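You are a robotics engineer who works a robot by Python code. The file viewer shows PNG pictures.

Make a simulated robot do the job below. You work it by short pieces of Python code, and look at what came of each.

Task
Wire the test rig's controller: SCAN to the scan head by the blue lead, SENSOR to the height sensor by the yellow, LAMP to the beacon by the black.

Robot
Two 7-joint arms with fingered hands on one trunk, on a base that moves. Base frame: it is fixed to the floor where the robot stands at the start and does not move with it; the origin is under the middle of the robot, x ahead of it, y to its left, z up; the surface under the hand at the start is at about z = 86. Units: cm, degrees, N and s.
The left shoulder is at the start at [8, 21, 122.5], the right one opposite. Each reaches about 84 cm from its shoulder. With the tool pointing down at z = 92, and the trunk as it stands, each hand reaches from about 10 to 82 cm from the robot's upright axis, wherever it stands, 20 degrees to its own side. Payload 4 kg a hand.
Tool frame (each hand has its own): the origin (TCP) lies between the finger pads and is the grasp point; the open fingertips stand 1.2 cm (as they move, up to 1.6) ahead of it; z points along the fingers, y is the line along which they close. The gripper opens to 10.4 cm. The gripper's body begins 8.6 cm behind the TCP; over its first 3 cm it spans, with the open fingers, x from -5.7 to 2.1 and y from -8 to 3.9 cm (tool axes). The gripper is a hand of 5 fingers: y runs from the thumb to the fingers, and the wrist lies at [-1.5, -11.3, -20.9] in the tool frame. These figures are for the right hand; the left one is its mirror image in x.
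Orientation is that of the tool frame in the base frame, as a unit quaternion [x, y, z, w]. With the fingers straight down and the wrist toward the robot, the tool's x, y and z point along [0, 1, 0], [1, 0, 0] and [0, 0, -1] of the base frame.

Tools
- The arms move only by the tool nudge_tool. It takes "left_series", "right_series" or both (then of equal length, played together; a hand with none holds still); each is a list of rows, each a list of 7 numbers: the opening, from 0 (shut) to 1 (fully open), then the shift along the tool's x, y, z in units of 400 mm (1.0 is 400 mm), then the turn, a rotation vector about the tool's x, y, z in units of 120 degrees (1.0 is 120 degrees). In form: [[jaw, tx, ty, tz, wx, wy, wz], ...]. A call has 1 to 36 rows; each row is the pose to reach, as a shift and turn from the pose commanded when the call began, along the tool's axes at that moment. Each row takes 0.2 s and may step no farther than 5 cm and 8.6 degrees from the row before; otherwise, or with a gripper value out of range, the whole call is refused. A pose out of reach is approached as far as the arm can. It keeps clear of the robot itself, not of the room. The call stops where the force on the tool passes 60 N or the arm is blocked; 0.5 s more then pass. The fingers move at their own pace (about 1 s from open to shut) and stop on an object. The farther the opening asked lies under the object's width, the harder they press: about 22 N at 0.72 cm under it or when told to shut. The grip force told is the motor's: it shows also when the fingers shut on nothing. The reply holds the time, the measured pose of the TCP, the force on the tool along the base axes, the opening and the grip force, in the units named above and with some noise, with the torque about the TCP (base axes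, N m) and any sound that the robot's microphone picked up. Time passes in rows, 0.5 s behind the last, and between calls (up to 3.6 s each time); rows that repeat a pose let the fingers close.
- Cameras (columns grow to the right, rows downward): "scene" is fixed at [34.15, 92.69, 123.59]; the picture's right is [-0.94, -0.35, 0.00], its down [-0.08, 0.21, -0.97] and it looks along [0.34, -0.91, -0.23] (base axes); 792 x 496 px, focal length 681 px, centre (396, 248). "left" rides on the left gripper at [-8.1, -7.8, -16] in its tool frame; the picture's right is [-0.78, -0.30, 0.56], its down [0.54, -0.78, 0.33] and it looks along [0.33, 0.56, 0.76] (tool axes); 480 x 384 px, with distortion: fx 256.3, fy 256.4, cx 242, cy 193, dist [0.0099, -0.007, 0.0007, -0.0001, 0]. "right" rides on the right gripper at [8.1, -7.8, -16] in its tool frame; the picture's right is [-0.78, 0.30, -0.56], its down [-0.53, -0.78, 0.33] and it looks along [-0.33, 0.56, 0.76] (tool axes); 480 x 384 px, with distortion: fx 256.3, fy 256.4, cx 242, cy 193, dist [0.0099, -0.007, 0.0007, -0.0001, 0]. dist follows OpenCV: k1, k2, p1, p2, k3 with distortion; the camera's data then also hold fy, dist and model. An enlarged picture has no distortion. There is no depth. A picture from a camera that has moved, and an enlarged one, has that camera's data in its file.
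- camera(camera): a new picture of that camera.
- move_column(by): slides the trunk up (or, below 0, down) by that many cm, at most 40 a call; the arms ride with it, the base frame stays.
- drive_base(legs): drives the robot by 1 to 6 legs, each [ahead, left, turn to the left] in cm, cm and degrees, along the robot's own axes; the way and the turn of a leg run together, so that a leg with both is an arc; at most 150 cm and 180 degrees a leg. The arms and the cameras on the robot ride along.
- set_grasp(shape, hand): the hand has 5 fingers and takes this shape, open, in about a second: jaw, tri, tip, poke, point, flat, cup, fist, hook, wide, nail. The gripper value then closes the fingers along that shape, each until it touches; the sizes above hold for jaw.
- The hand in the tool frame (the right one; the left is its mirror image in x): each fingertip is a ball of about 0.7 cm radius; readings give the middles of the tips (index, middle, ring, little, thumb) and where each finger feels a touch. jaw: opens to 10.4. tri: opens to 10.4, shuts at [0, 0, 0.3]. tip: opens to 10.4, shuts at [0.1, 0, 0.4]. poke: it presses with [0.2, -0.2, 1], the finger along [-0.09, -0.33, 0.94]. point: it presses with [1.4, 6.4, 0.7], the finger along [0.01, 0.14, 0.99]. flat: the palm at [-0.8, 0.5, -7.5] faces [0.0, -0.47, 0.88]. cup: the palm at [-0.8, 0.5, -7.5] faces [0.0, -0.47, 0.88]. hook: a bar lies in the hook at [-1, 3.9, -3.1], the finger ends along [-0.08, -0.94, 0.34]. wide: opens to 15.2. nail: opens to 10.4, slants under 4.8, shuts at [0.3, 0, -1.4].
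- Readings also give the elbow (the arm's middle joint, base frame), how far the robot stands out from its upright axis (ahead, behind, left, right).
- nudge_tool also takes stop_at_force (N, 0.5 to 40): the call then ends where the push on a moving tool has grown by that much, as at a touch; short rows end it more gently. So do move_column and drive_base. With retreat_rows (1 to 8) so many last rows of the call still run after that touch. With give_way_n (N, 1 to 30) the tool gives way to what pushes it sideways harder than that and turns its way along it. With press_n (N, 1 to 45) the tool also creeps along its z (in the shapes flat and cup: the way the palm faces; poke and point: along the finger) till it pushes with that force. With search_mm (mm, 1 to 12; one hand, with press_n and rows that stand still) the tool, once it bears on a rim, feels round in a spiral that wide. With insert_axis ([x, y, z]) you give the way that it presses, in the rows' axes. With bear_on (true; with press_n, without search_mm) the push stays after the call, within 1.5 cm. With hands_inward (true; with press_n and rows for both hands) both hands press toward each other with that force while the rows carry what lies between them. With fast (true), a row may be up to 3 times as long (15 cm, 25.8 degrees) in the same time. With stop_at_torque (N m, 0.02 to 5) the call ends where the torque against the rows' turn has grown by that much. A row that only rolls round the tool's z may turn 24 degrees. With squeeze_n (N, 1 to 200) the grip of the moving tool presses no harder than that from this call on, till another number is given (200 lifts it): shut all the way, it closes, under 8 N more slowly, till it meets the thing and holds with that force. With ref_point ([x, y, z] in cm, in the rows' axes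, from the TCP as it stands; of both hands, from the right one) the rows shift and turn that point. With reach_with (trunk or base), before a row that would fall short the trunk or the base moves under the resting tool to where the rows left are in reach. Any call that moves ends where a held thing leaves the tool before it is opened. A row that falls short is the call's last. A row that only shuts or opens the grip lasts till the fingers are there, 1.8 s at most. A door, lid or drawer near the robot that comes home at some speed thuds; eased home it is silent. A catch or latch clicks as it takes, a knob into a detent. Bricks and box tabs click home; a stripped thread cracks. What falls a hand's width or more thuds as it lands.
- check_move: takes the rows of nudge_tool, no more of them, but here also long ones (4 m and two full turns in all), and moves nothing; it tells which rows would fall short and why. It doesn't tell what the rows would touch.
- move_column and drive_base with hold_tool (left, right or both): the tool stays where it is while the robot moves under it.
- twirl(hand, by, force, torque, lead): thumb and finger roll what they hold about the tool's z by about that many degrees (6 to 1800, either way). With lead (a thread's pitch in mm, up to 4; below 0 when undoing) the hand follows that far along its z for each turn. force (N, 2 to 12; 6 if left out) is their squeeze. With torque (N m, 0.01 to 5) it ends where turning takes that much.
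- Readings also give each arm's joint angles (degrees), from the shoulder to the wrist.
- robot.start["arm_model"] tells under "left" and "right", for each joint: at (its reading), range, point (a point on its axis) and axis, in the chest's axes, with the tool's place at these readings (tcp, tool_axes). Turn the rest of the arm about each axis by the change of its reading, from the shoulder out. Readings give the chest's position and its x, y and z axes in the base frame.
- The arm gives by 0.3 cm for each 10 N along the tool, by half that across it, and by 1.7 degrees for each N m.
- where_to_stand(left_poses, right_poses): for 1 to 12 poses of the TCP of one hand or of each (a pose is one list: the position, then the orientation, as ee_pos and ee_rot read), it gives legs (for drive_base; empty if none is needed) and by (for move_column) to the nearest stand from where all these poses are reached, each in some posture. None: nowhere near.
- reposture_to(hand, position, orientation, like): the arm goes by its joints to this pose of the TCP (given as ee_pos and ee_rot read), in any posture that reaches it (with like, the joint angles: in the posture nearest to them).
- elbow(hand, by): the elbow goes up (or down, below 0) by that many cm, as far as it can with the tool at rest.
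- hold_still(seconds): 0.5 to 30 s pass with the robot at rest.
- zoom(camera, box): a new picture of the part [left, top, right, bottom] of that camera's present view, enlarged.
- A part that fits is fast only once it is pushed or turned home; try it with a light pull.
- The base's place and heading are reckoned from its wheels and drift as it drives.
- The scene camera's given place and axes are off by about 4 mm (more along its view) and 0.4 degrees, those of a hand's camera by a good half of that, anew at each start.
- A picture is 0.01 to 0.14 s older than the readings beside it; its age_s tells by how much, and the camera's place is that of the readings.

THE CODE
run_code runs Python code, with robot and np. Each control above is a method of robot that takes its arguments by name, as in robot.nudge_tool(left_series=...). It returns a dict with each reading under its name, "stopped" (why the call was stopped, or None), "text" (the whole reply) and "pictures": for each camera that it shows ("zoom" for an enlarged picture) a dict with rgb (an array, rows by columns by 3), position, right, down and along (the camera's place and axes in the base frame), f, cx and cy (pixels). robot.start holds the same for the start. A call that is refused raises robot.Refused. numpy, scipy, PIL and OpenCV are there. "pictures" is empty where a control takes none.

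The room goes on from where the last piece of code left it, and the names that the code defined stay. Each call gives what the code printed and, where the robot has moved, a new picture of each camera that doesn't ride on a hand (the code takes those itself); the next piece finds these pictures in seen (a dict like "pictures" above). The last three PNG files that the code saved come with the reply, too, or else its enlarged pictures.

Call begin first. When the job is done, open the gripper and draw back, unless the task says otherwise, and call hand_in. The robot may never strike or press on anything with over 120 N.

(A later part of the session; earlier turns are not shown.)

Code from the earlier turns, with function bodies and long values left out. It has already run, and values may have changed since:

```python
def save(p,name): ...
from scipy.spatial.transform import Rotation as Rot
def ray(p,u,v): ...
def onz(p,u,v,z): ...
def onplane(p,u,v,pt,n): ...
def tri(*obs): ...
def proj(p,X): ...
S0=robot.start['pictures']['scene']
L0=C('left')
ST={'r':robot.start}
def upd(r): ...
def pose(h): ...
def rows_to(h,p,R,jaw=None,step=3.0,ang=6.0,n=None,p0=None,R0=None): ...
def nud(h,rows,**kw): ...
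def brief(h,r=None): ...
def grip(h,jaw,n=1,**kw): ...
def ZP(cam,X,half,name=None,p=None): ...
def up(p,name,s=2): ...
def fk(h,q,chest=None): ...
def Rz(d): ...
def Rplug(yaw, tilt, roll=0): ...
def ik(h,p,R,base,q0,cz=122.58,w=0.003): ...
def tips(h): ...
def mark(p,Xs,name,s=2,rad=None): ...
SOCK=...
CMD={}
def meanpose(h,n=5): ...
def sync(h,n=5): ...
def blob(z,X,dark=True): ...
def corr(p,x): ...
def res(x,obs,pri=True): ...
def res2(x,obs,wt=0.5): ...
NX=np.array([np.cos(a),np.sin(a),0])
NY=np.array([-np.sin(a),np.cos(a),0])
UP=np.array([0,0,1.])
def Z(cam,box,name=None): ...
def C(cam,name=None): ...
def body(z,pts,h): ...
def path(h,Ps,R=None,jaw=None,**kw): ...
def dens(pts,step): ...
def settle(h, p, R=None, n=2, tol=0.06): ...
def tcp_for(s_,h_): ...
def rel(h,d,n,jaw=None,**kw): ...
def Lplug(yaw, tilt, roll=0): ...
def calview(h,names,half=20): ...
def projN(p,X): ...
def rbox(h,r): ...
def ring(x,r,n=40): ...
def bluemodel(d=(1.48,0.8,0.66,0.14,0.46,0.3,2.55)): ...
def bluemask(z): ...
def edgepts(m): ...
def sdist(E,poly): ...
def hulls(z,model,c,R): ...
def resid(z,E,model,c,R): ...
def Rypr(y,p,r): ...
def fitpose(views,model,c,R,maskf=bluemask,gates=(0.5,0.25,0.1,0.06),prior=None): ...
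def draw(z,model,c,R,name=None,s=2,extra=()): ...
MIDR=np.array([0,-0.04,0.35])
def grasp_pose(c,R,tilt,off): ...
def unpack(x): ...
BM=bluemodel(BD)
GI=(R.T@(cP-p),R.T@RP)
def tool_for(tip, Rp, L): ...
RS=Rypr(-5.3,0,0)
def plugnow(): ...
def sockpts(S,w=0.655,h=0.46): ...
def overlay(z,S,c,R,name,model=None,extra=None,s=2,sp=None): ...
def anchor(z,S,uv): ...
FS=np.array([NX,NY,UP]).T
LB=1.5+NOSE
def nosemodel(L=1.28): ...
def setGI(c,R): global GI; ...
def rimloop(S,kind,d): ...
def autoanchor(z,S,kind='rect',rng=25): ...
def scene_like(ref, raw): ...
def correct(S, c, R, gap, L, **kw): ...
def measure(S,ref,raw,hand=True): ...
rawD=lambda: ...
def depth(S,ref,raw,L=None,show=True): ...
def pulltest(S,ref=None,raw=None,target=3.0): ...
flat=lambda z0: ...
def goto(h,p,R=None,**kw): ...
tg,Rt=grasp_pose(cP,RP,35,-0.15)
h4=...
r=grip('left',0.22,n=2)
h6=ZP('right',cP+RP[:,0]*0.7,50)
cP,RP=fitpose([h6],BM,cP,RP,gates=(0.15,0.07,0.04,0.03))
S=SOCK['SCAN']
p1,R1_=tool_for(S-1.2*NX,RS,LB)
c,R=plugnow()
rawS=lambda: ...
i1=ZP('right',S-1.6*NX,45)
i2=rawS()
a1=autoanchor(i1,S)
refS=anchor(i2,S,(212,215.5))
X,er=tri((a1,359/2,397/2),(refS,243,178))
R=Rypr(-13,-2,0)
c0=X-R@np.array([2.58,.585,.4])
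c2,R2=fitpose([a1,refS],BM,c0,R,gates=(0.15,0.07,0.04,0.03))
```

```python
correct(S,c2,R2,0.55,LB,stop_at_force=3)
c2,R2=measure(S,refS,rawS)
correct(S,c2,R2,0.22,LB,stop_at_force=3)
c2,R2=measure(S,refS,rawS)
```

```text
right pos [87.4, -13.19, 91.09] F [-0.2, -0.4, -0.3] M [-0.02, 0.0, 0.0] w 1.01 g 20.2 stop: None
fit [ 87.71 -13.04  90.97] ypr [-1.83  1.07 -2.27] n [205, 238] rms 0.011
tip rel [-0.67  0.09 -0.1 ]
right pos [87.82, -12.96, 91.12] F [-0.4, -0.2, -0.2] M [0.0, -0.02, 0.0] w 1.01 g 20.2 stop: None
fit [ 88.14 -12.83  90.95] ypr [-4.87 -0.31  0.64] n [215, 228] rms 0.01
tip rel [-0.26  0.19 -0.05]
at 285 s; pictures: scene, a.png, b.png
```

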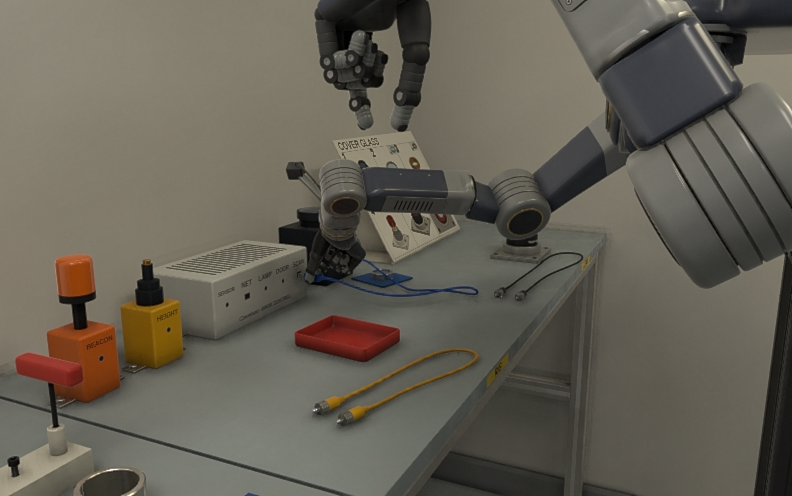

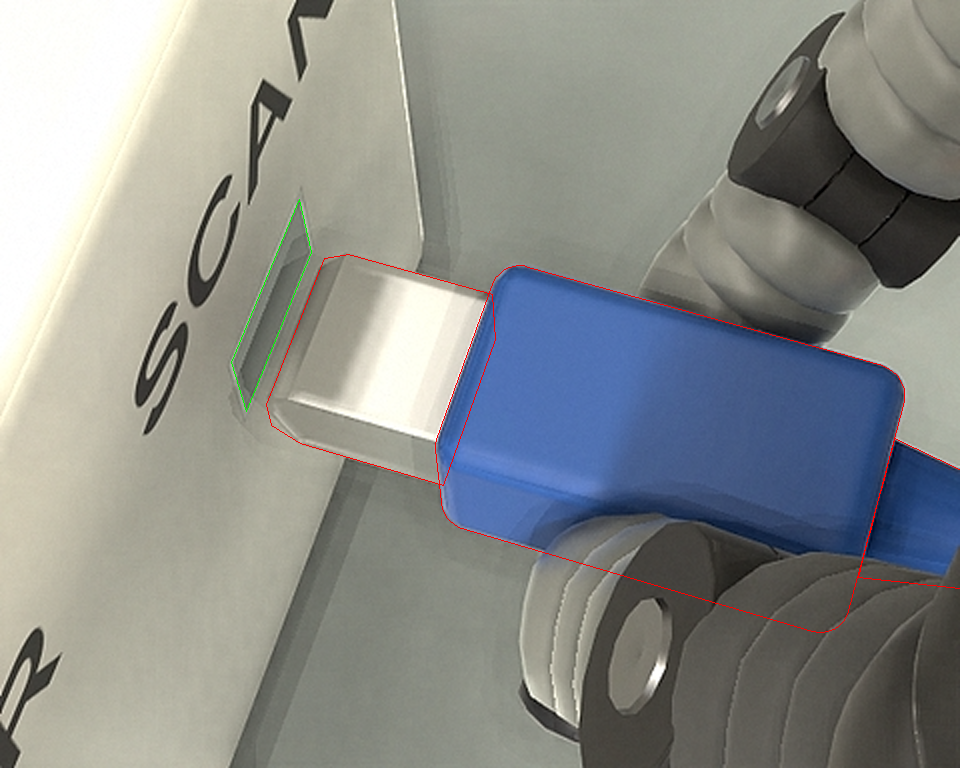

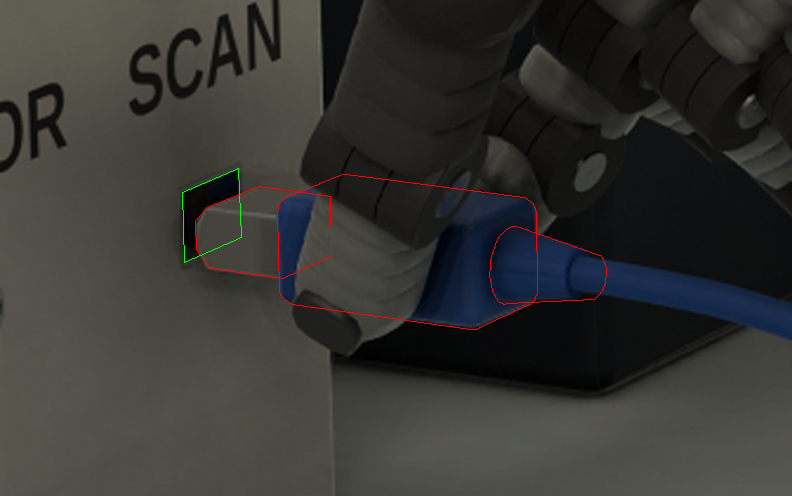

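```python
for i in range(5):
    t=FS.T@(c2+R2[:,0]*LB-S)
    if abs(t[1])<0.05 and abs(t[2])<0.1 and i>0: break
    goto('right',CMD['right'][0]-0.8*(NY*t[1]+UP*t[2])+NX*0.6*(-0.13-t[0]),hold=3,stop_at_force=3)
    c2,R2=measure(S,refS,rawS)
t=FS.T@(c2+R2[:,0]*LB-S)
if abs(t[1])<0.06 and abs(t[2])<0.12:
    rel('right',NX*(0.55-t[0])-NY*t[1]*0.5-UP*t[2]*0.5,8,stop_at_force=4)
    depth(S,refS,rawS)
```

```text
right pos [87.83, -13.19, 91.3] F [0.9, -0.2, -0.7] M [-0.02, 0.01, 0.03] w 1.01 g 20.0 stop: None
  ERR [0.13 0.15 0.3 ] 0.4
fit [ 88.24 -13.05  91.01] ypr [-5.73 -0.23  1.06] n [218, 227] rms 0.01
tip rel [-0.13 -0.06  0.  ]
right pos [87.9, -13.05, 91.16] F [0.0, -0.4, 0.2] M [-0.01, -0.01, 0.0] w 1.01 g 20.4 stop: None
fit [ 88.28 -12.97  91.05] ypr [-5.57 -0.42  1.24] n [218, 229] rms 0.01
tip rel [-0.11  0.03  0.06]
right pos [88.33, -13.11, 91.22] F [-3.4, 0.8, -0.8] M [-0.03, 0.03, 0.0] w 1.01 g 20.2 stop: None
[[0.1, 0.89, 0.41], None, None, None, [0.04, -0.64, 0.29]]
fit [ 88.73 -13.06  90.95] ypr [-2.92 -1.96  1.09] n [250] rms 0.013
tip [0.35 0.12 0.03]
at 289 s; pictures: scene, a.png, b.png
```

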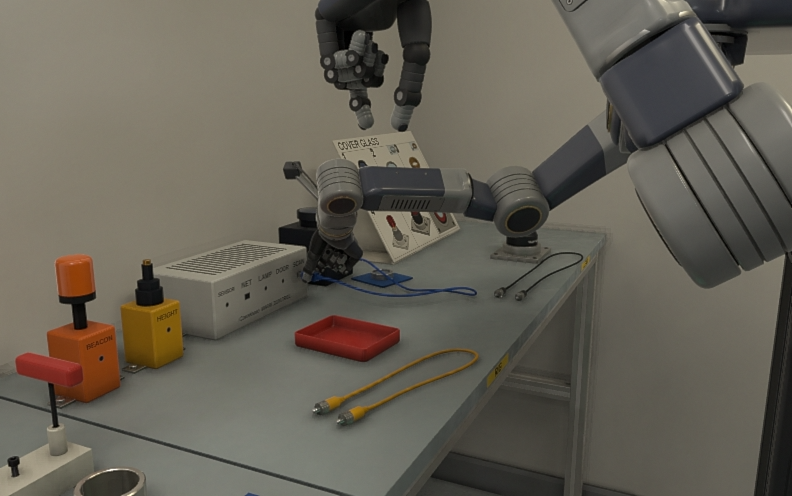

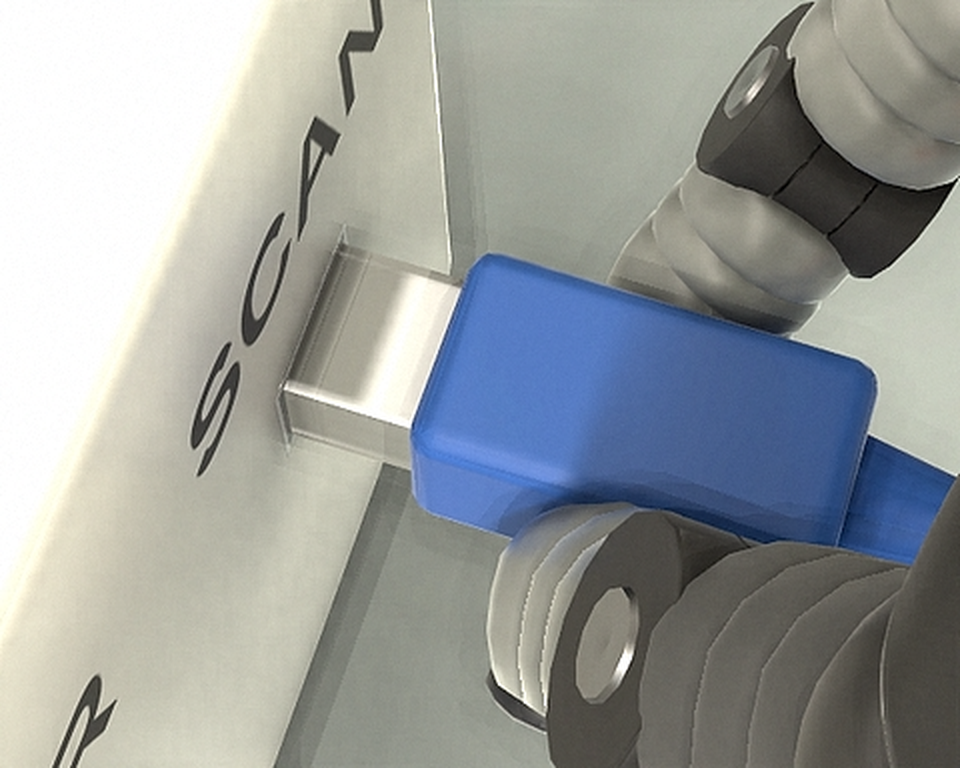

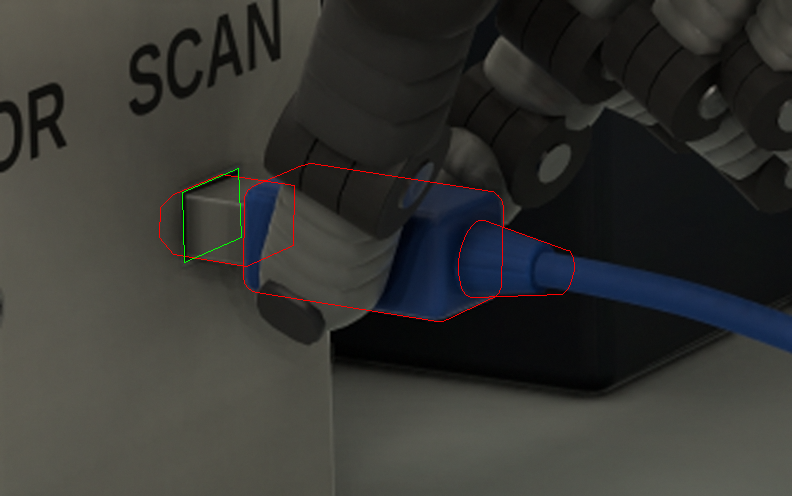

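```python
r=rel('right',NX*0.6,8,stop_at_force=10)
depth(S,refS,rawS,show=False)
if not r['stopped']:
    r=rel('right',NX*0.85,10,stop_at_force=12)
    upd(robot.hold_still(seconds=1)); print(ST['r']['right_mean force'],[l for l in ST['r']['text'].split('\n') if 'heard' in l])
depth(S,refS,rawS)
```

```text
right pos [88.85, -13.28, 91.02] F [-7.5, 0.7, 0.2] M [0.02, 0.01, -0.01] w 1.0 g 19.9 stop: None
[[-0.01, 0.91, 0.42], None, None, None, [-0.08, -0.7, 0.22]]
fit [ 89.09 -13.09  90.96] ypr [-0.55 -2.58 -0.19] n [254] rms 0.013
tip [0.7  0.23 0.06]
right pos [89.49, -13.31, 91.23] F [-13.1, 1.3, 1.1] M [0.01, 0.01, -0.02] w 0.99 g 20.2 stop: None
[[0.0, 0.98, 0.49], None, None, None, [0.0, -0.72, 0.28]]
['heard: snap']
[-13.19, 1.92, 1.51] []
fit [ 89.68 -13.14  90.99] ypr [-1.44 -1.61  0.86] n [247] rms 0.015
tip [1.3  0.19 0.05]
at 294 s; pictures: scene, a.png, b.png
```

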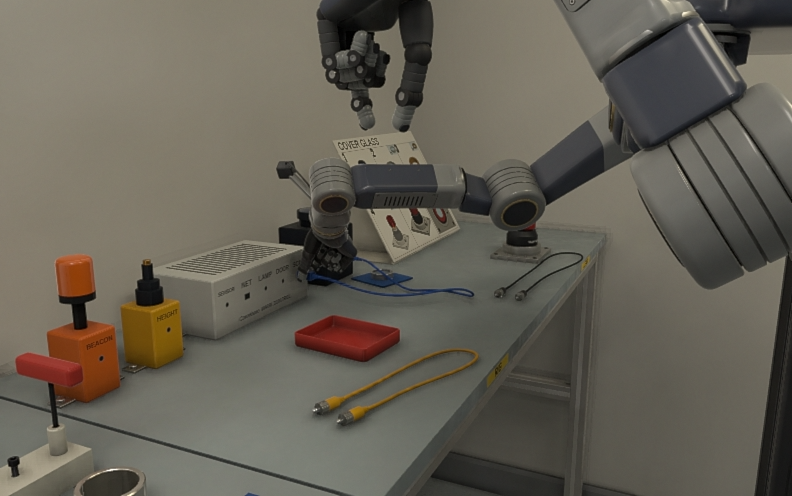

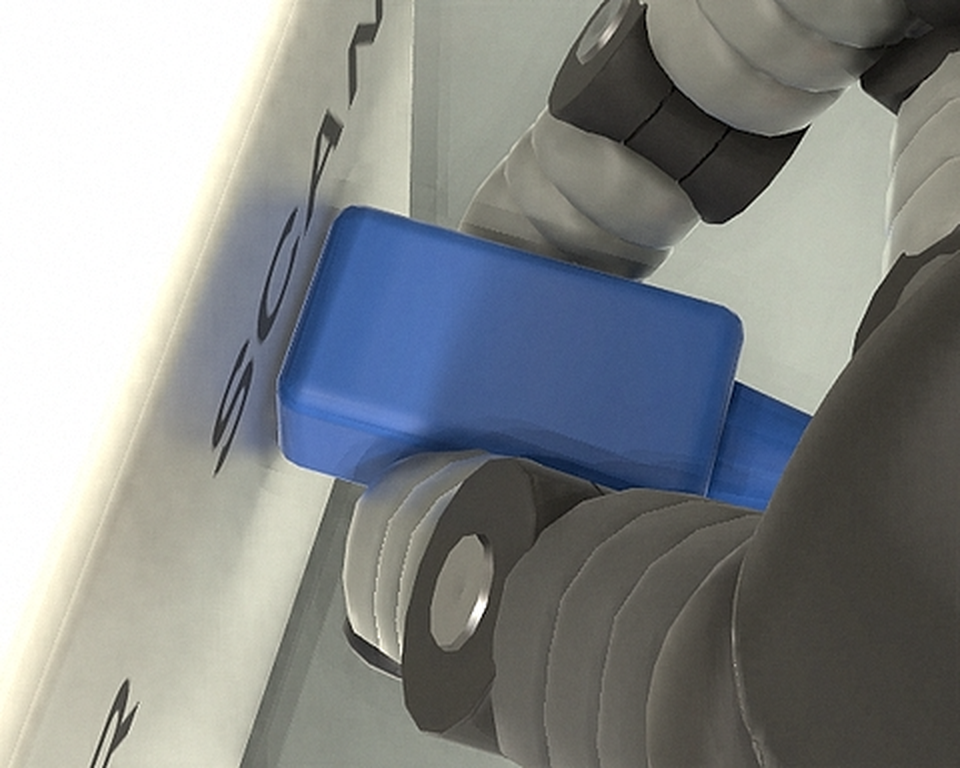

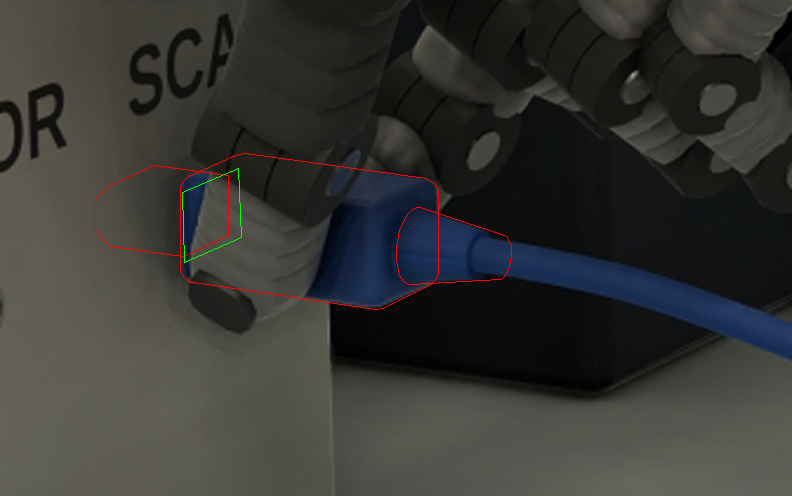

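```python
def pulltest(target=3.0):
    out=[]
    for i in range(12):
        goto('right',CMD['right'][0]-NX*0.12,hold=3,quiet=True); f=np.array(ST['r']['right_mean force'])@NX; out.append((round(f,1),round(float(pose('right')[0]@NX),2)))
        if f>target: break
    print(out); goto('right',CMD['right'][0]+NX*0.15,hold=1); return f
f=pulltest()
grip('right',0.36,n=2)
goto('right',CMD['right'][0]-CMD['right'][1][:,2]*5,step=0.8,stop_at_force=5)
goto('right',[76,-8,103],Rplug(40,30))
goto('right',[68,0,104],Rplug(80,20),hold=3)
ZP('scene',[85,-18,90],75,'a.png',p=S0); up(C('right'),'b.png')
```

```text
ERR [-0.22  0.19  0.25] 0.2
  ERR [-0.1   0.29  0.21] 0.2
  ERR [0.01 0.28 0.23] 0.2
  ERR [0.09 0.28 0.21] 0.1
  ERR [0.09 0.37 0.2 ] 0.3
  ERR [0.16 0.38 0.19] 0.4
  ERR [0.28 0.39 0.18] 0.4
  ERR [0.48 0.22 0.07] 0.4
[(np.float64(-11.1), 90.31), (np.float64(-8.6), 90.31), (np.float64(-8.0), 90.3), (np.float64(-5.5), 90.26), (np.float64(-3.7), 90.13), (np.float64(-0.6), 90.07), (np.float64(0.7), 90.07), (np.float64(3.4), 90.17)]
right pos [89.36, -13.19, 91.04] F [1.0, -0.6, 0.5] M [-0.04, -0.02, 0.06] w 0.99 g 19.1 stop: None
  ERR [0.36 0.23 0.08] 0.2
right pos [86.52, -13.27, 95.35] F [-0.1, 0.0, -0.2] M [-0.02, -0.01, -0.04] w 3.86 g 0.0 stop: None
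right pos [75.98, -7.82, 103.1] F [-0.8, 0.1, -0.3] M [-0.02, 0.0, -0.01] w 3.86 g 0.1 stop: None
right pos [68.15, 0.22, 103.98] F [0.4, 0.1, 0.0] M [0.02, -0.02, 0.0] w 3.83 g 0.1 stop: None
at 310 s; pictures: scene, a.png, b.png
```

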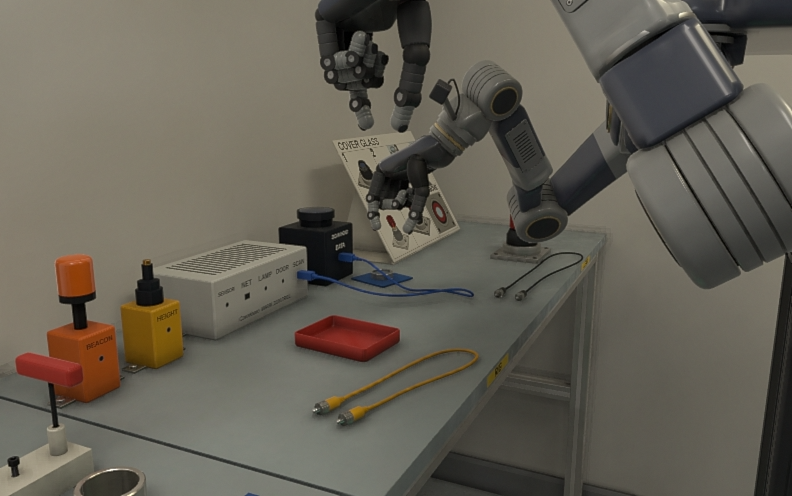

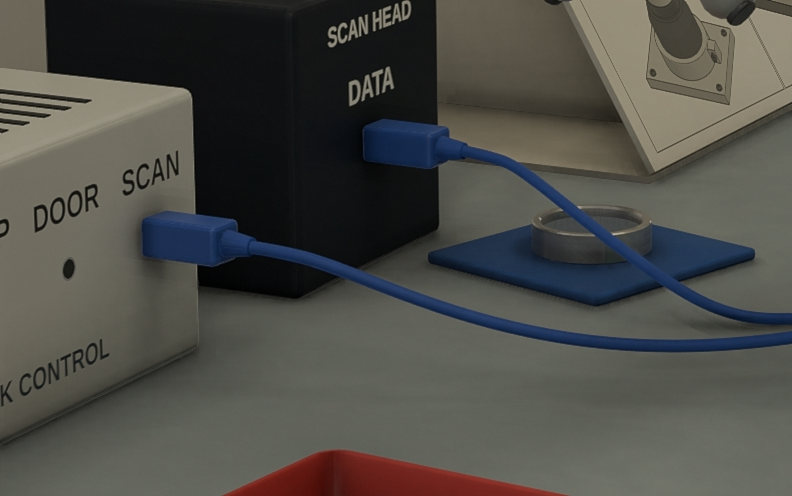

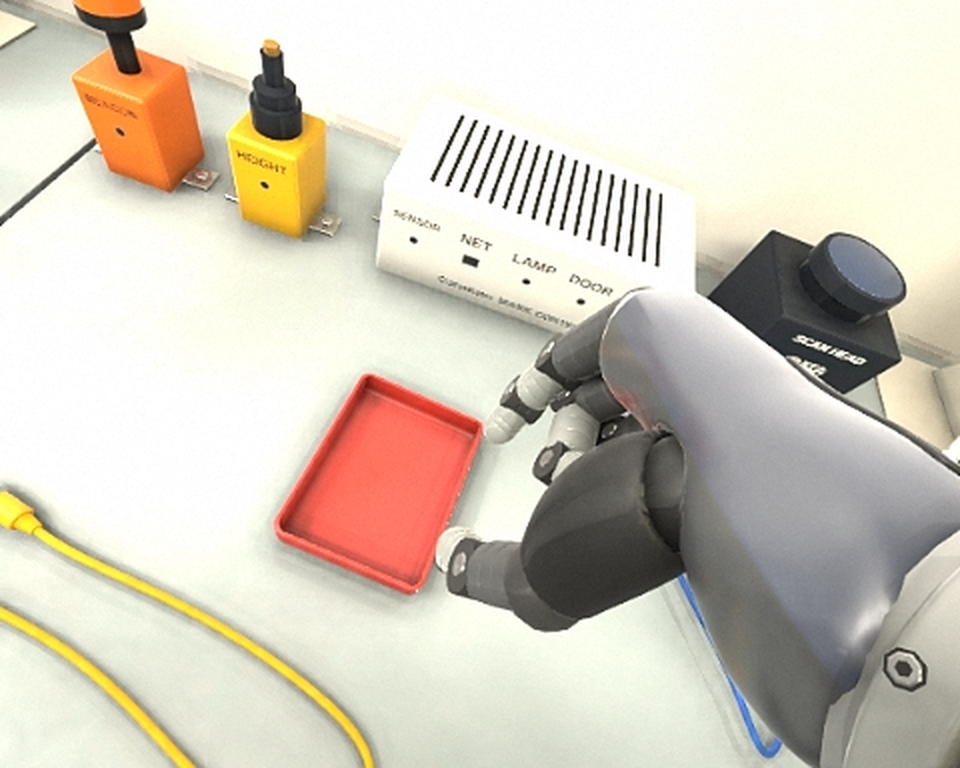

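```python
base=(22.9,-0.8,-4.6)
for qq in ([90,15,-90,20,0,0,0],[90,15,-60,25,0,0,0],[100,18,-30,30,0,-20,0]):
    P,RT,pts=fk('left',np.array(qq,float)); print(qq,P,RT[:,2],pts[3],pts[5])
print(ST['r']['left_joint angles'],ST['r']['left_elbow'])
SOCK['HEIGHT']=np.array([94.2,19.3,91.0]); SOCK['BEACON']=np.array([95.3,30.8,91.0])
for b in [(25,23,10),(25,27,5),(26,33,12)]:
    print(b); q=np.array(ST['r']['right_joint angles'])
    for nm,p,R in [('pick',[64,25.5,87.2],Rplug(68,35)),('mid',[76,15,100],Rplug(30,35))]+[(n,SOCK[n]-1.6*NX+0.3*UP,Rplug(-5.3,35)) for n in ('SENSOR','HEIGHT','BEACON','LAMP')]:
        q,e_,el=ik('right',p,R,b,q,w=0.05); print(' ',nm,q.round(0),round(e_,2),el.round(0))
```

```text
[90, 15, -90, 20, 0, 0, 0] [ 22.77  40.47 -78.39] [-0.29  0.25 -0.92] [  5.79  28.74 -28.95] [ 17.99  35.86 -55.49]
[90, 15, -60, 25, 0, 0, 0] [ 25.29  49.52 -74.24] [-0.18  0.15 -0.97] [  6.06  27.77 -29.2 ] [ 18.66  41.59 -52.74]
[100, 18, -30, 30, 0, -20, 0] [ 10.41  58.25 -71.  ] [-0.2  -0.14 -0.97] [  5.48  28.31 -29.04] [ 10.03  50.93 -48.3 ]
[98.7, 84.3, -33.9, 108.0, 106.4, -107.5, -0.3] [29.08, 49.13, 117.97]
(25, 23, 10)
  pick [  51.   46. -127.  120.  -13.  -81.  134.] 0.02 [ 52. -12. 103.]
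  mid [  38.   56.  -85.  118.    8. -114.  134.] 0.01 [ 57. -10. 106.]
  SENSOR [  23.   59.  -74.   66.    7. -102.  150.] 0.01 [ 60.  -4. 107.]
  HEIGHT [  -2.   65.  -69.   42.   11. -101.  156.] 0.01 [ 63.   8. 109.]
  BEACON [-30.  75. -64.   2.  16. -86. 156.] 1.78 [ 59.  21. 114.]
  LAMP [ 42.  58. -81.  76.   8. -97. 145.] 0.01 [ 57. -12. 107.]
(25, 27, 5)
  pick [  2. -21. -26. 121. -19. -54.  62.] 0.01 [22.  5. 95.]
  mid [ -5.  19. -18. 118. -31. -99.  85.] 0.01 [42.  7. 94.]
  SENSOR [ -4.  41. -12.  64. -40. -90. 121.] 0.01 [52.  9. 99.]
  HEIGHT [-19.  53. -12.  42. -40. -93. 136.] 0.01 [ 56.  16. 103.]
  BEACON [-33.  75. -10.   2. -39. -84. 153.] 1.29 [ 57.  24. 113.]
  LAMP [  3.  35.  -2.  72. -41. -82. 108.] 0.01 [50.  7. 97.]
(26, 33, 12)
  pick [  6. -35.  -7. 129.   1. -46.  43.] 0.01 [19. 12. 99.]
  mid [  4.   9.  -4. 129. -25. -94.  72.] 0.01 [41. 14. 93.]
  SENSOR [  6.  31.  -2.  77. -43. -85. 109.] 0.01 [52. 16. 96.]
  HEIGHT [ -9.  40.  -4.  65. -46. -94. 124.] 0.0 [54. 20. 98.]
  BEACON [-21.  53.  -4.  41. -46. -95. 138.] 0.01 [ 57.  26. 103.]
  LAMP [ 13.  30.   7.  80. -40. -76.  96.] 0.01 [51. 14. 96.]
at 310 s; pictures: none, as the robot has not moved
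```

```python
qh=np.array([98,16,-45,22,0,0,0.])
P,RT,pts=fk('left',qh); ch=np.array(ST['r']['chest position']); Rb=np.array(ST['r']['chest axes']).T
Pw=ch+Rb@P; Rw=Rb@RT; print(Pw)
goto('left',[44,55,110],Lplug(-80,0,0))
goto('left',[36,58,92],Lplug(-60,0,0))
print(ST['r']['left_joint angles'],ST['r']['left_elbow'])
```

```text
[43.18 52.61 48.22]
left pos [51.15, 43.53, 116.65] F [-0.3, -0.6, 1.2] M [-0.01, 0.02, -0.02] w 2.16 g 0.1 stop: None
  ERR [  7.15 -11.47   6.65] 17.5
['left hand out of reach, approached as far as the arm can: row 4 (row 4: joint 1, 6 at its end (1 is at the shoulder); short by 1.0 cm and 1.0 degrees)']
Traceback (most recent call last):
  File "code65", line 5, in <module>
    goto('left',[44,55,110],Lplug(-80,0,0))
    ~~~~^^^^^^^^^^^^^^^^^^^^^^^^^^^^^^^^^^^
  File "code50", line 7, in goto
    CMD[h]=pose(h); raise RuntimeError('fell short %.1f'%e)
                    ^^^^^^^^^^^^^^^^^^^^^^^^^^^^^^^^^^^^^^^
RuntimeError: fell short 15.1
at 311 s; pictures: scene
```

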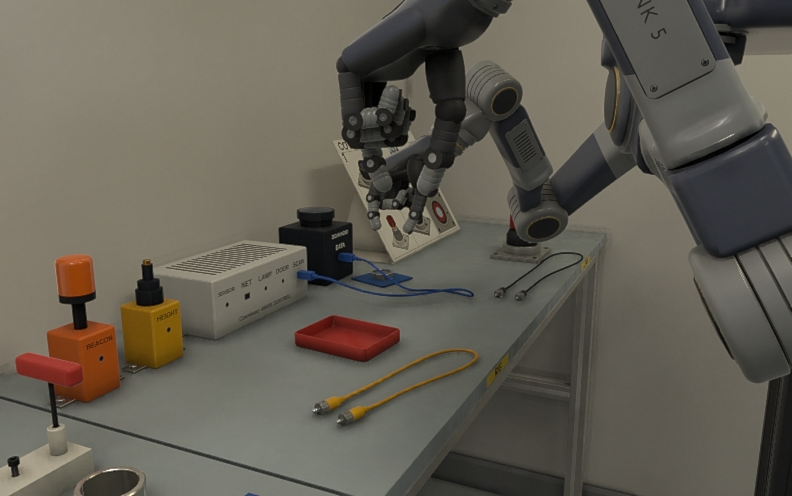

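```python
qc=np.array(ST['r']['left_joint angles']); print(qc)
def W(h,q):
    P,RT,pts=fk(h,np.array(q,float)); ch=np.array(ST['r']['chest position']); Rb=np.array(ST['r']['chest axes']).T
    return ch+Rb@P,Rb@RT,ch+pts@Rb.T
way=[qc,[102,55,-15,90,100,-95,0],[102,32,-10,65,80,-75,0],[102,20,-12,40,60,-40,0],[100,16,-20,22,45,-15,0]]
for qa,qb in zip(way[:-1],way[1:]):
    for t in (0.5,1):
        P,RT,pts=W('left',np.array(qa)*(1-t)+np.array(qb)*t); print(P.round(0),'wrist',pts[5].round(0),'elbow',pts[3].round(0))
```

```text
[ 107.2   71.8  -30.6  108.    95.  -114.7   -8.5]
[ 55.  46. 120.] wrist [ 37.  53. 134.] elbow [ 27.  45. 107.]
[ 56.  50. 122.] wrist [ 34.  59. 128.] elbow [ 29.  43. 104.]
[ 56.  61. 113.] wrist [ 33.  63. 116.] elbow [29. 39. 99.]
[54. 66. 97.] wrist [ 31.  63. 101.] elbow [30. 34. 96.]
[52. 68. 81.] wrist [31. 61. 90.] elbow [30. 31. 95.]
[47. 63. 64.] wrist [32. 55. 80.] elbow [31. 28. 94.]
[45. 58. 56.] wrist [33. 51. 75.] elbow [31. 27. 93.]
[41. 52. 49.] wrist [34. 46. 70.] elbow [31. 26. 93.]
at 311 s; pictures: none, as the robot has not moved
```

```python
way=[qc,[102,50,0,92,100,-85,0],[102,32,14,68,80,-55,0],[102,22,14,45,60,-30,0],[100,16,0,22,45,-15,0]]
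for qa,qb in zip(way[:-1],way[1:]):
    for t in (0.5,1):
        P,RT,pts=W('left',np.array(qa)*(1-t)+np.array(qb)*t); print(P.round(0),'wrist',pts[5].round(0),'elbow',pts[3].round(0))
ok=all(W('left',np.array(qa)*(1-t)+np.array(qb)*t)[0][0]<46 or W('left',np.array(qa)*(1-t)+np.array(qb)*t)[0][2]>105 for qa,qb in zip(way[:-1],way[1:]) for t in np.linspace(0,1,8))
print(ok)
if ok:
    for qq in way[1:]:
        P,RT,_=W('left',qq)
        r=upd(robot.reposture_to(hand='left',position=P.tolist(),orientation=Rot.from_matrix(RT).as_quat().tolist(),like=[float(v) for v in qq])); brief('left',r); print(r['left_joint angles'])
    sync('left',1)
```

```text
[ 54.  47. 124.] wrist [ 34.  53. 134.] elbow [ 27.  44. 106.]
[ 51.  56. 129.] wrist [ 27.  58. 126.] elbow [ 29.  41. 102.]
[ 45.  70. 121.] wrist [ 23.  61. 115.] elbow [30. 38. 98.]
[ 37.  78. 105.] wrist [ 20.  61. 103.] elbow [31. 34. 96.]
[34. 79. 88.] wrist [21. 60. 93.] elbow [31. 31. 95.]
[31. 75. 72.] wrist [23. 56. 84.] elbow [32. 29. 94.]
[35. 66. 60.] wrist [27. 52. 77.] elbow [32. 27. 93.]
[37. 55. 50.] wrist [30. 46. 71.] elbow [32. 26. 93.]
True
Traceback (most recent call last):
  File "code67", line 11, in <module>
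    r=upd(robot.reposture_to(hand='left',position=P.tolist(),orientation=Rot.from_matrix(RT).as_quat().tolist(),like=[float(v) for v in qq])); brief('left',r); print(r['left_joint angles'])
          ~~~~~~~~~~~~~~~~~~^^^^^^^^^^^^^^^^^^^^^^^^^^^^^^^^^^^^^^^^^^^^^^^^^^^^^^^^^^^^^^^^^^^^^^^^^^^^^^^^^^^^^^^^^^^^^^^^^^^^^^^^^^^^^^^^
Refused: it found no way there; nothing moved
at 311 s; pictures: scene
```

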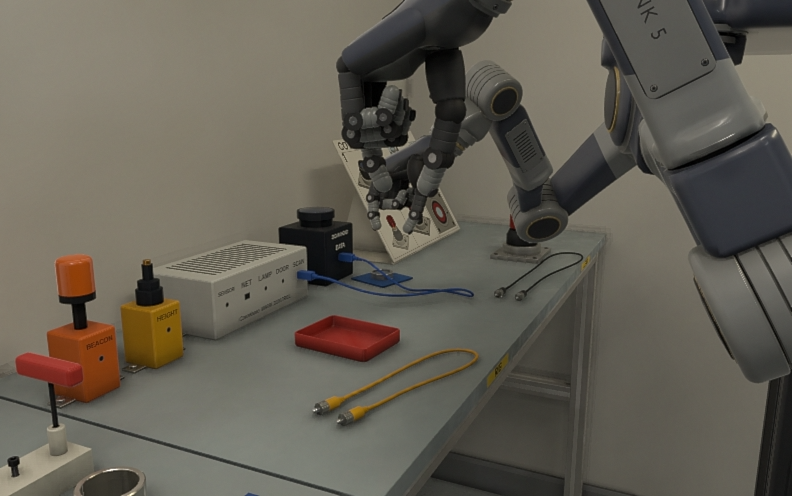

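```python
sync('left',1)
for qa,qb in zip(way[:-1],way[1:]):
    for t in (0.5,1):
        P,RT,pts=W('left',np.array(qa)*(1-t)+np.array(qb)*t)
        goto('left',P,RT,quiet=True); print(pose('left')[0],ST['r']['left_joint angles'],ST['r']['left_elbow'])
print(ST['r']['stands out'],ST['r']['chest position'])
```

```text
[ 54.    47.61 123.44] [101.8, 60.2, -10.5, 99.2, 95.9, -103.3, -4.5] [29.0, 44.34, 105.81]
[ 50.91  55.72 128.59] [92.8, 50.8, 13.7, 91.2, 93.4, -92.7, 0.3] [33.93, 41.49, 101.76]
[ 44.95  69.91 120.87] [92.1, 43.3, 23.6, 78.9, 82.1, -77.7, -0.9] [34.16, 38.67, 99.58]
  ERR [ 0.03  0.07 -0.39] 0.2
[ 36.77  78.43 104.5 ] [93.2, 34.6, 30.1, 66.6, 73.1, -60.6, -2.3] [33.85, 34.91, 96.6]
  ERR [-0.08  0.33 -0.18] 0.3
[33.67 79.74 88.09] [93.2, 30.0, 31.8, 54.6, 63.0, -47.6, -3.9] [33.98, 33.0, 95.68]
[31.25 74.56 71.71] [94.5, 23.9, 30.3, 43.5, 56.1, -33.3, -5.5] [33.5, 30.0, 94.66]
[35.3  66.27 59.43] [91.5, 20.5, 28.0, 32.2, 47.5, -25.0, -7.6] [33.57, 28.41, 93.95]
  ERR [ 0.32 -0.06 -0.21] 0.5
[37.14 55.28 49.69] [89.8, 17.0, 25.6, 20.8, 38.5, -16.7, -9.6] [34.03, 26.56, 93.13]
[50.1, 27.0, 61.0, 31.7] [22.95, -0.83, 122.42]
at 327 s; pictures: scene
```

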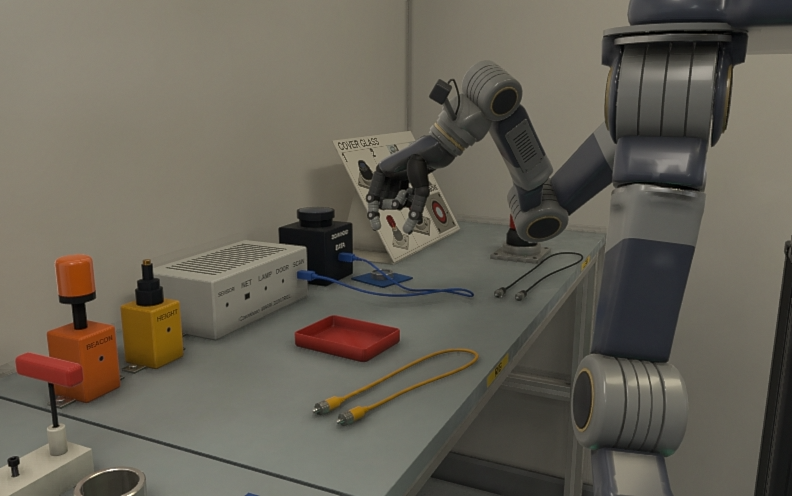

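```python
P,RT,pts=W('left',[92,12,15,14,38,-10,-9]); goto('left',P,RT); print(ST['r']['stands out'])
pl=C('left'); up(pl,'a.png'); print(pl['position'],pl['along'],pl['right'],pl['down']); print(proj(pl,[34,92.7,0]),proj(pl,[34,92.7,50]),proj(L0,[34,92.7,0]),proj(L0,[34,92.7,50]))
```

```text
left pos [37.23, 44.54, 44.02] F [-0.1, -0.3, 0.6] M [-0.02, 0.01, 0.0] w 2.16 g 0.0 stop: None
[50.1, 27.0, 51.8, 31.7]
[39.31 45.88 62.94] [-0.14  0.1  -0.99] [ 0.98  0.14 -0.13] [ 0.12 -0.99 -0.12]
[276.71  42.34] [ 272.4  -307.69] [313.31 371.56] [255.6 404.8]
at 328 s; pictures: scene, a.png
```

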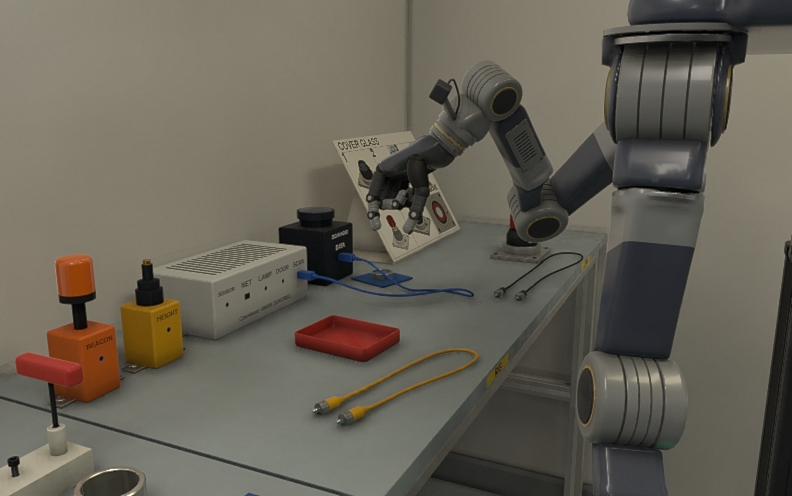

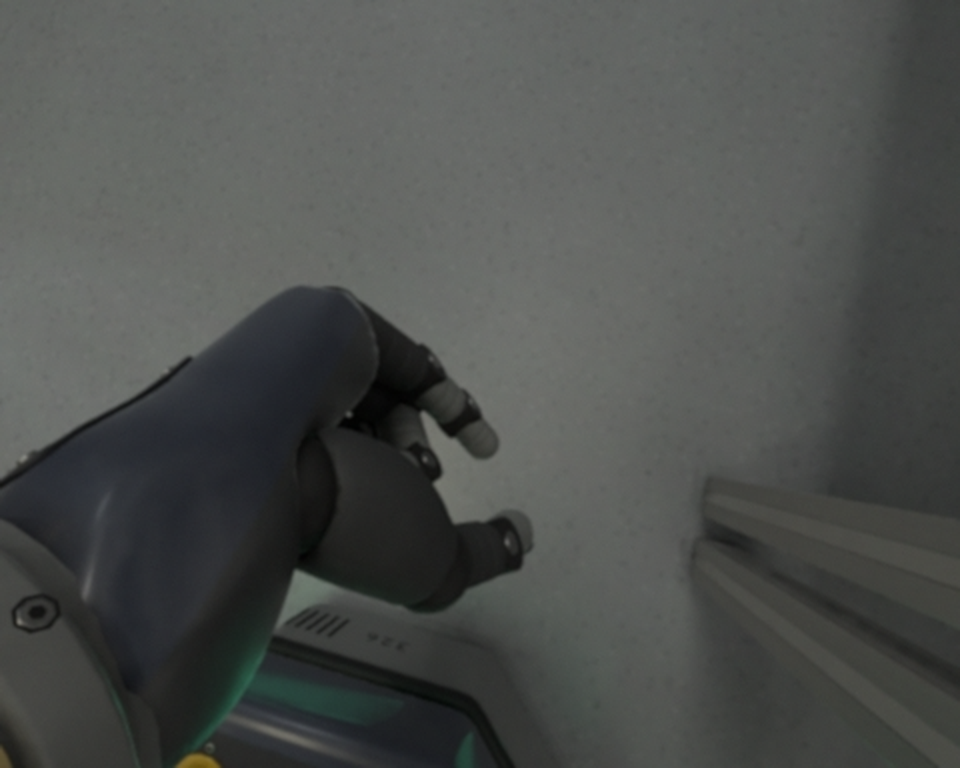

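```python
print('legs',onz(pl,698/2,560/2,0),onz(pl,708/2,480/2,0),'holder',onz(S0,92,470,86),onz(S0,60,490,86))
goto('right',[68,-12,105],Rplug(65,25))
r=upd(robot.drive_base(legs=[[0,27,0],[0,0,9.6]])); print(r['robot x, y, heading'],r['stopped'],r['right_ee_pos'],r['left_ee_pos'])
sync('right',2); sync('left',1)
up(C('right'),'a.png')
```

```text
legs [57.38 35.43  0.  ] [57.68 44.52  0.  ] holder [84.71 44.84 86.  ] [84.93 48.71 86.  ]
right pos [68.14, -11.99, 105.07] F [-0.6, -0.4, -0.8] M [0.0, -0.01, 0.0] w 3.83 g 0.1 stop: None
[24.7, 25.92, 5.2] None [71.47, 22.78, 105.13] [31.31, 73.14, 44.14]
at 334 s; pictures: scene, a.png
```

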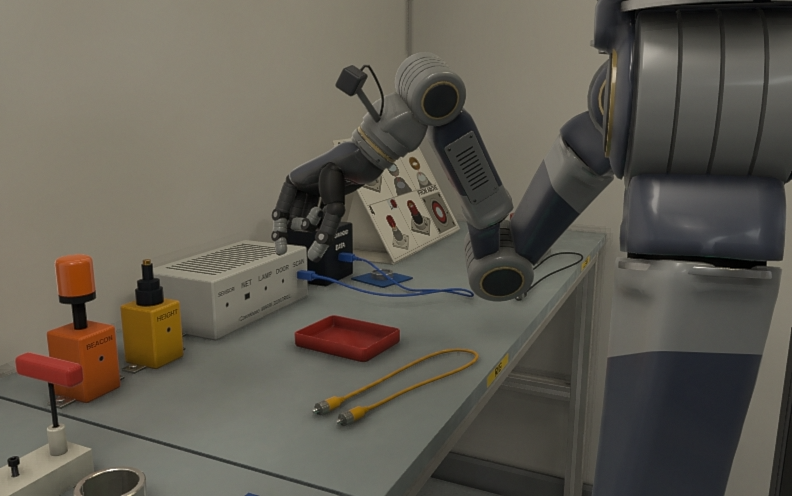

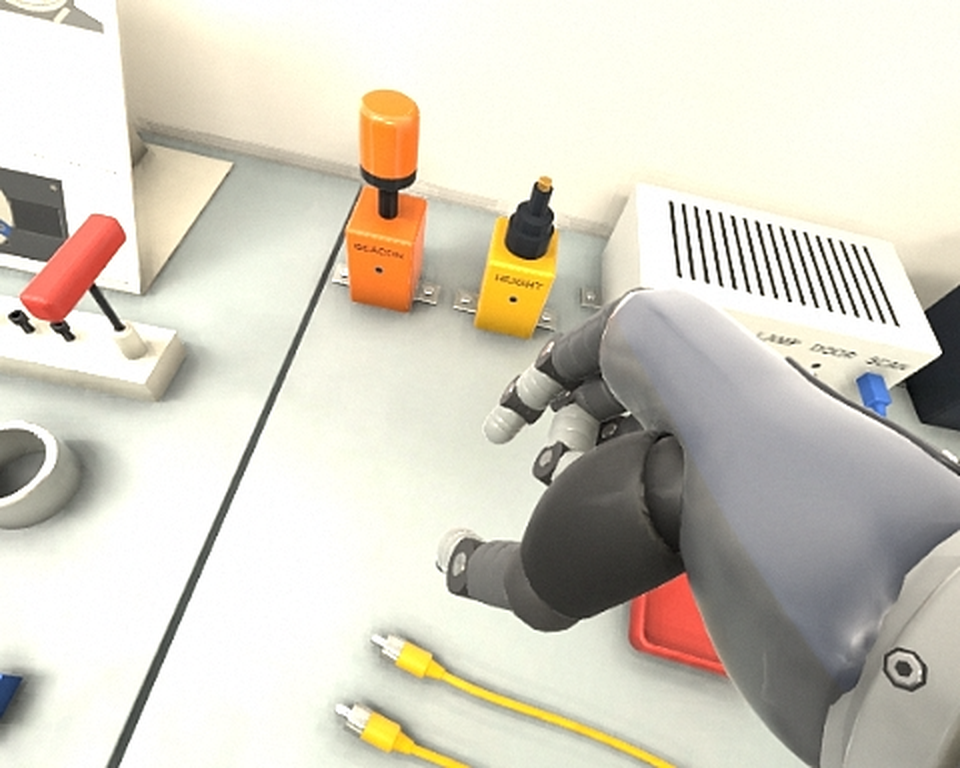

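```python
def relocate(views,nms,half=22):
    obs={n:[] for n in nms}
    for pos,yaw,tilt in views:
        goto('right',pos,Rplug(yaw,tilt),hold=4,quiet=True); p=C('right')
        for n in nms:
            u,v=proj(p,SOCK[n])
            if not(14<u<466 and 14<v<370): continue
            z=ZP('right',SOCK[n],half,p=p); c=blob(z,SOCK[n])
            if c is None:
                for dd in (NY*0.8,-NY*0.8,UP*0.8,-UP*0.8):
                    c=blob(z,SOCK[n]+dd)
                    if c is not None: break
            if c is not None: obs[n].append((z,*c))
    for n in nms:
        print(n,len(obs[n]),tri(*obs[n]) if len(obs[n])>1 else None,[onz(*o,91.03) for o in obs[n]])
    return obs
obs=relocate([([76,6,98],80,25),([80,12,98],40,35),([80,20,98],25,35),([74,18,98],75,30)],['LAMP','SENSOR','HEIGHT','BEACON'])
print(ST['r']['right_joint angles'],ST['r']['right_elbow'])
z=obs['SENSOR'][0][0]; up(z,'a.png')
```

```text
LAMP 3 (array([92.26, -3.1 , 90.99]), [0.05, 0.14, 0.09]) [array([92.18, -3.01, 91.03]), array([92.38, -3.23, 91.03]), array([92.1 , -2.98, 91.03])]
SENSOR 4 (array([93.14,  6.81, 90.92]), [0.07, 0.07, 0.15, 0.04]) [array([92.93,  6.8 , 91.03]), array([93.02,  6.93, 91.03]), array([93.22,  6.75, 91.03]), array([92.97,  6.89, 91.03])]
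HEIGHT 4 (array([94.15, 19.32, 90.98]), [0.06, 0.09, 0.12, 0.03]) [array([94.02, 19.26, 91.03]), array([94.08, 19.39, 91.03]), array([94.25, 19.26, 91.03]), array([94.06, 19.3 , 91.03])]
BEACON 3 (array([95.12, 30.78, 91.02]), [0.07, 0.09, 0.03]) [array([95.01, 30.77, 91.03]), array([95.22, 30.78, 91.03]), array([95.07, 30.75, 91.03])]
[42.8, 22.2, -53.4, 120.5, 15.4, -86.2, 52.7] [41.82, -1.57, 93.98]
at 344 s; pictures: scene, a.png
```

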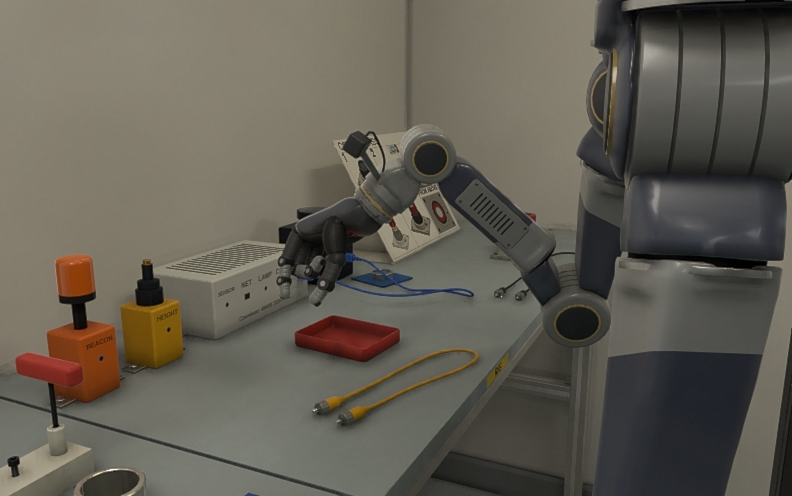

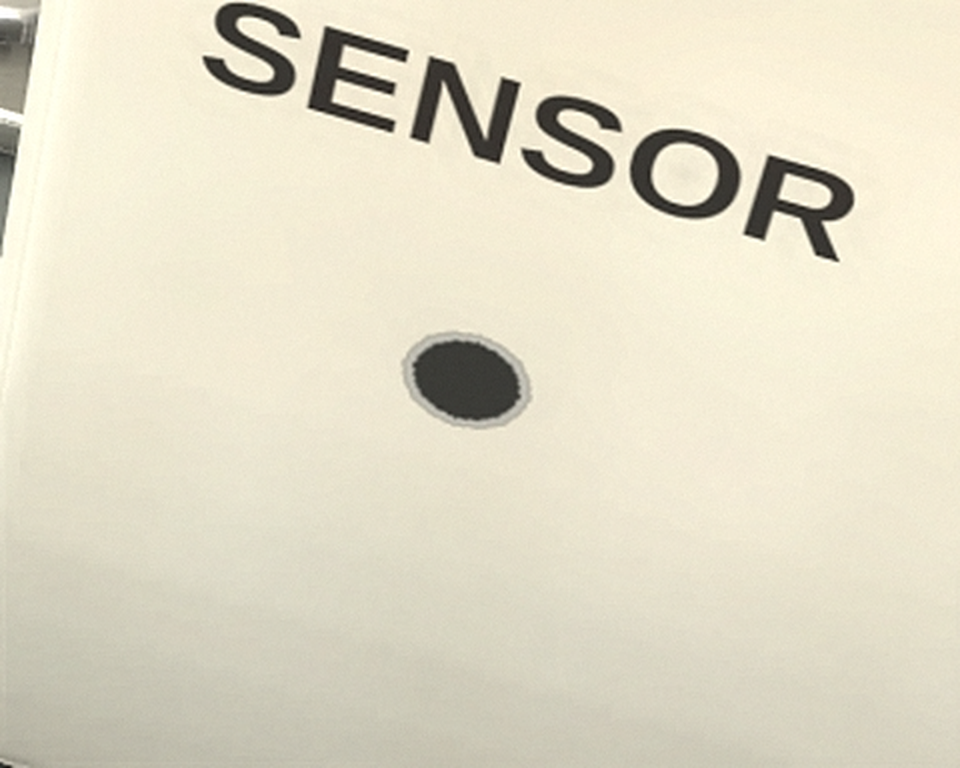

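```python
for n in ['LAMP','SENSOR','HEIGHT','BEACON']:
    SOCK[n]=np.mean([onz(*o,91.0) for o in obs[n]],0)
a=np.radians(-5.0); NX=np.array([np.cos(a),np.sin(a),0]); NY=np.array([-np.sin(a),np.cos(a),0]); FS=np.array([NX,NY,UP]).T; RS=Rypr(-5.0,0,0)
print('hole',np.linalg.norm(onplane(z,413/2,372/2,SOCK['SENSOR'],NX)-onplane(z,521/2,388/2,SOCK['SENSOR'],NX)))
r=upd(robot.elbow(hand='right',by=6)); print(r['right_elbow'],r['right_joint angles']); sync('right',1)
goto('right',[66,19,93],Rplug(70,35),jaw=0.32,hold=4); print(ST['r']['right_joint angles'],ST['r']['right_elbow'])
y1=ZP('right',[67.2,25,86.9],42); up(y1,'a.png')
```

```text
hole 0.6751180308583692
[45.11, -11.79, 100.23] [59.1, 43.3, -80.8, 120.5, 25.4, -78.1, 74.3]
right pos [66.01, 19.01, 92.91] F [-0.3, 0.7, -0.7] M [-0.04, 0.04, -0.01] w 3.24 g 0.2 stop: None
[90.9, 35.1, -122.4, 131.1, 2.4, -67.2, 85.6] [34.41, -12.43, 98.54]
at 347 s; pictures: scene, a.png
```

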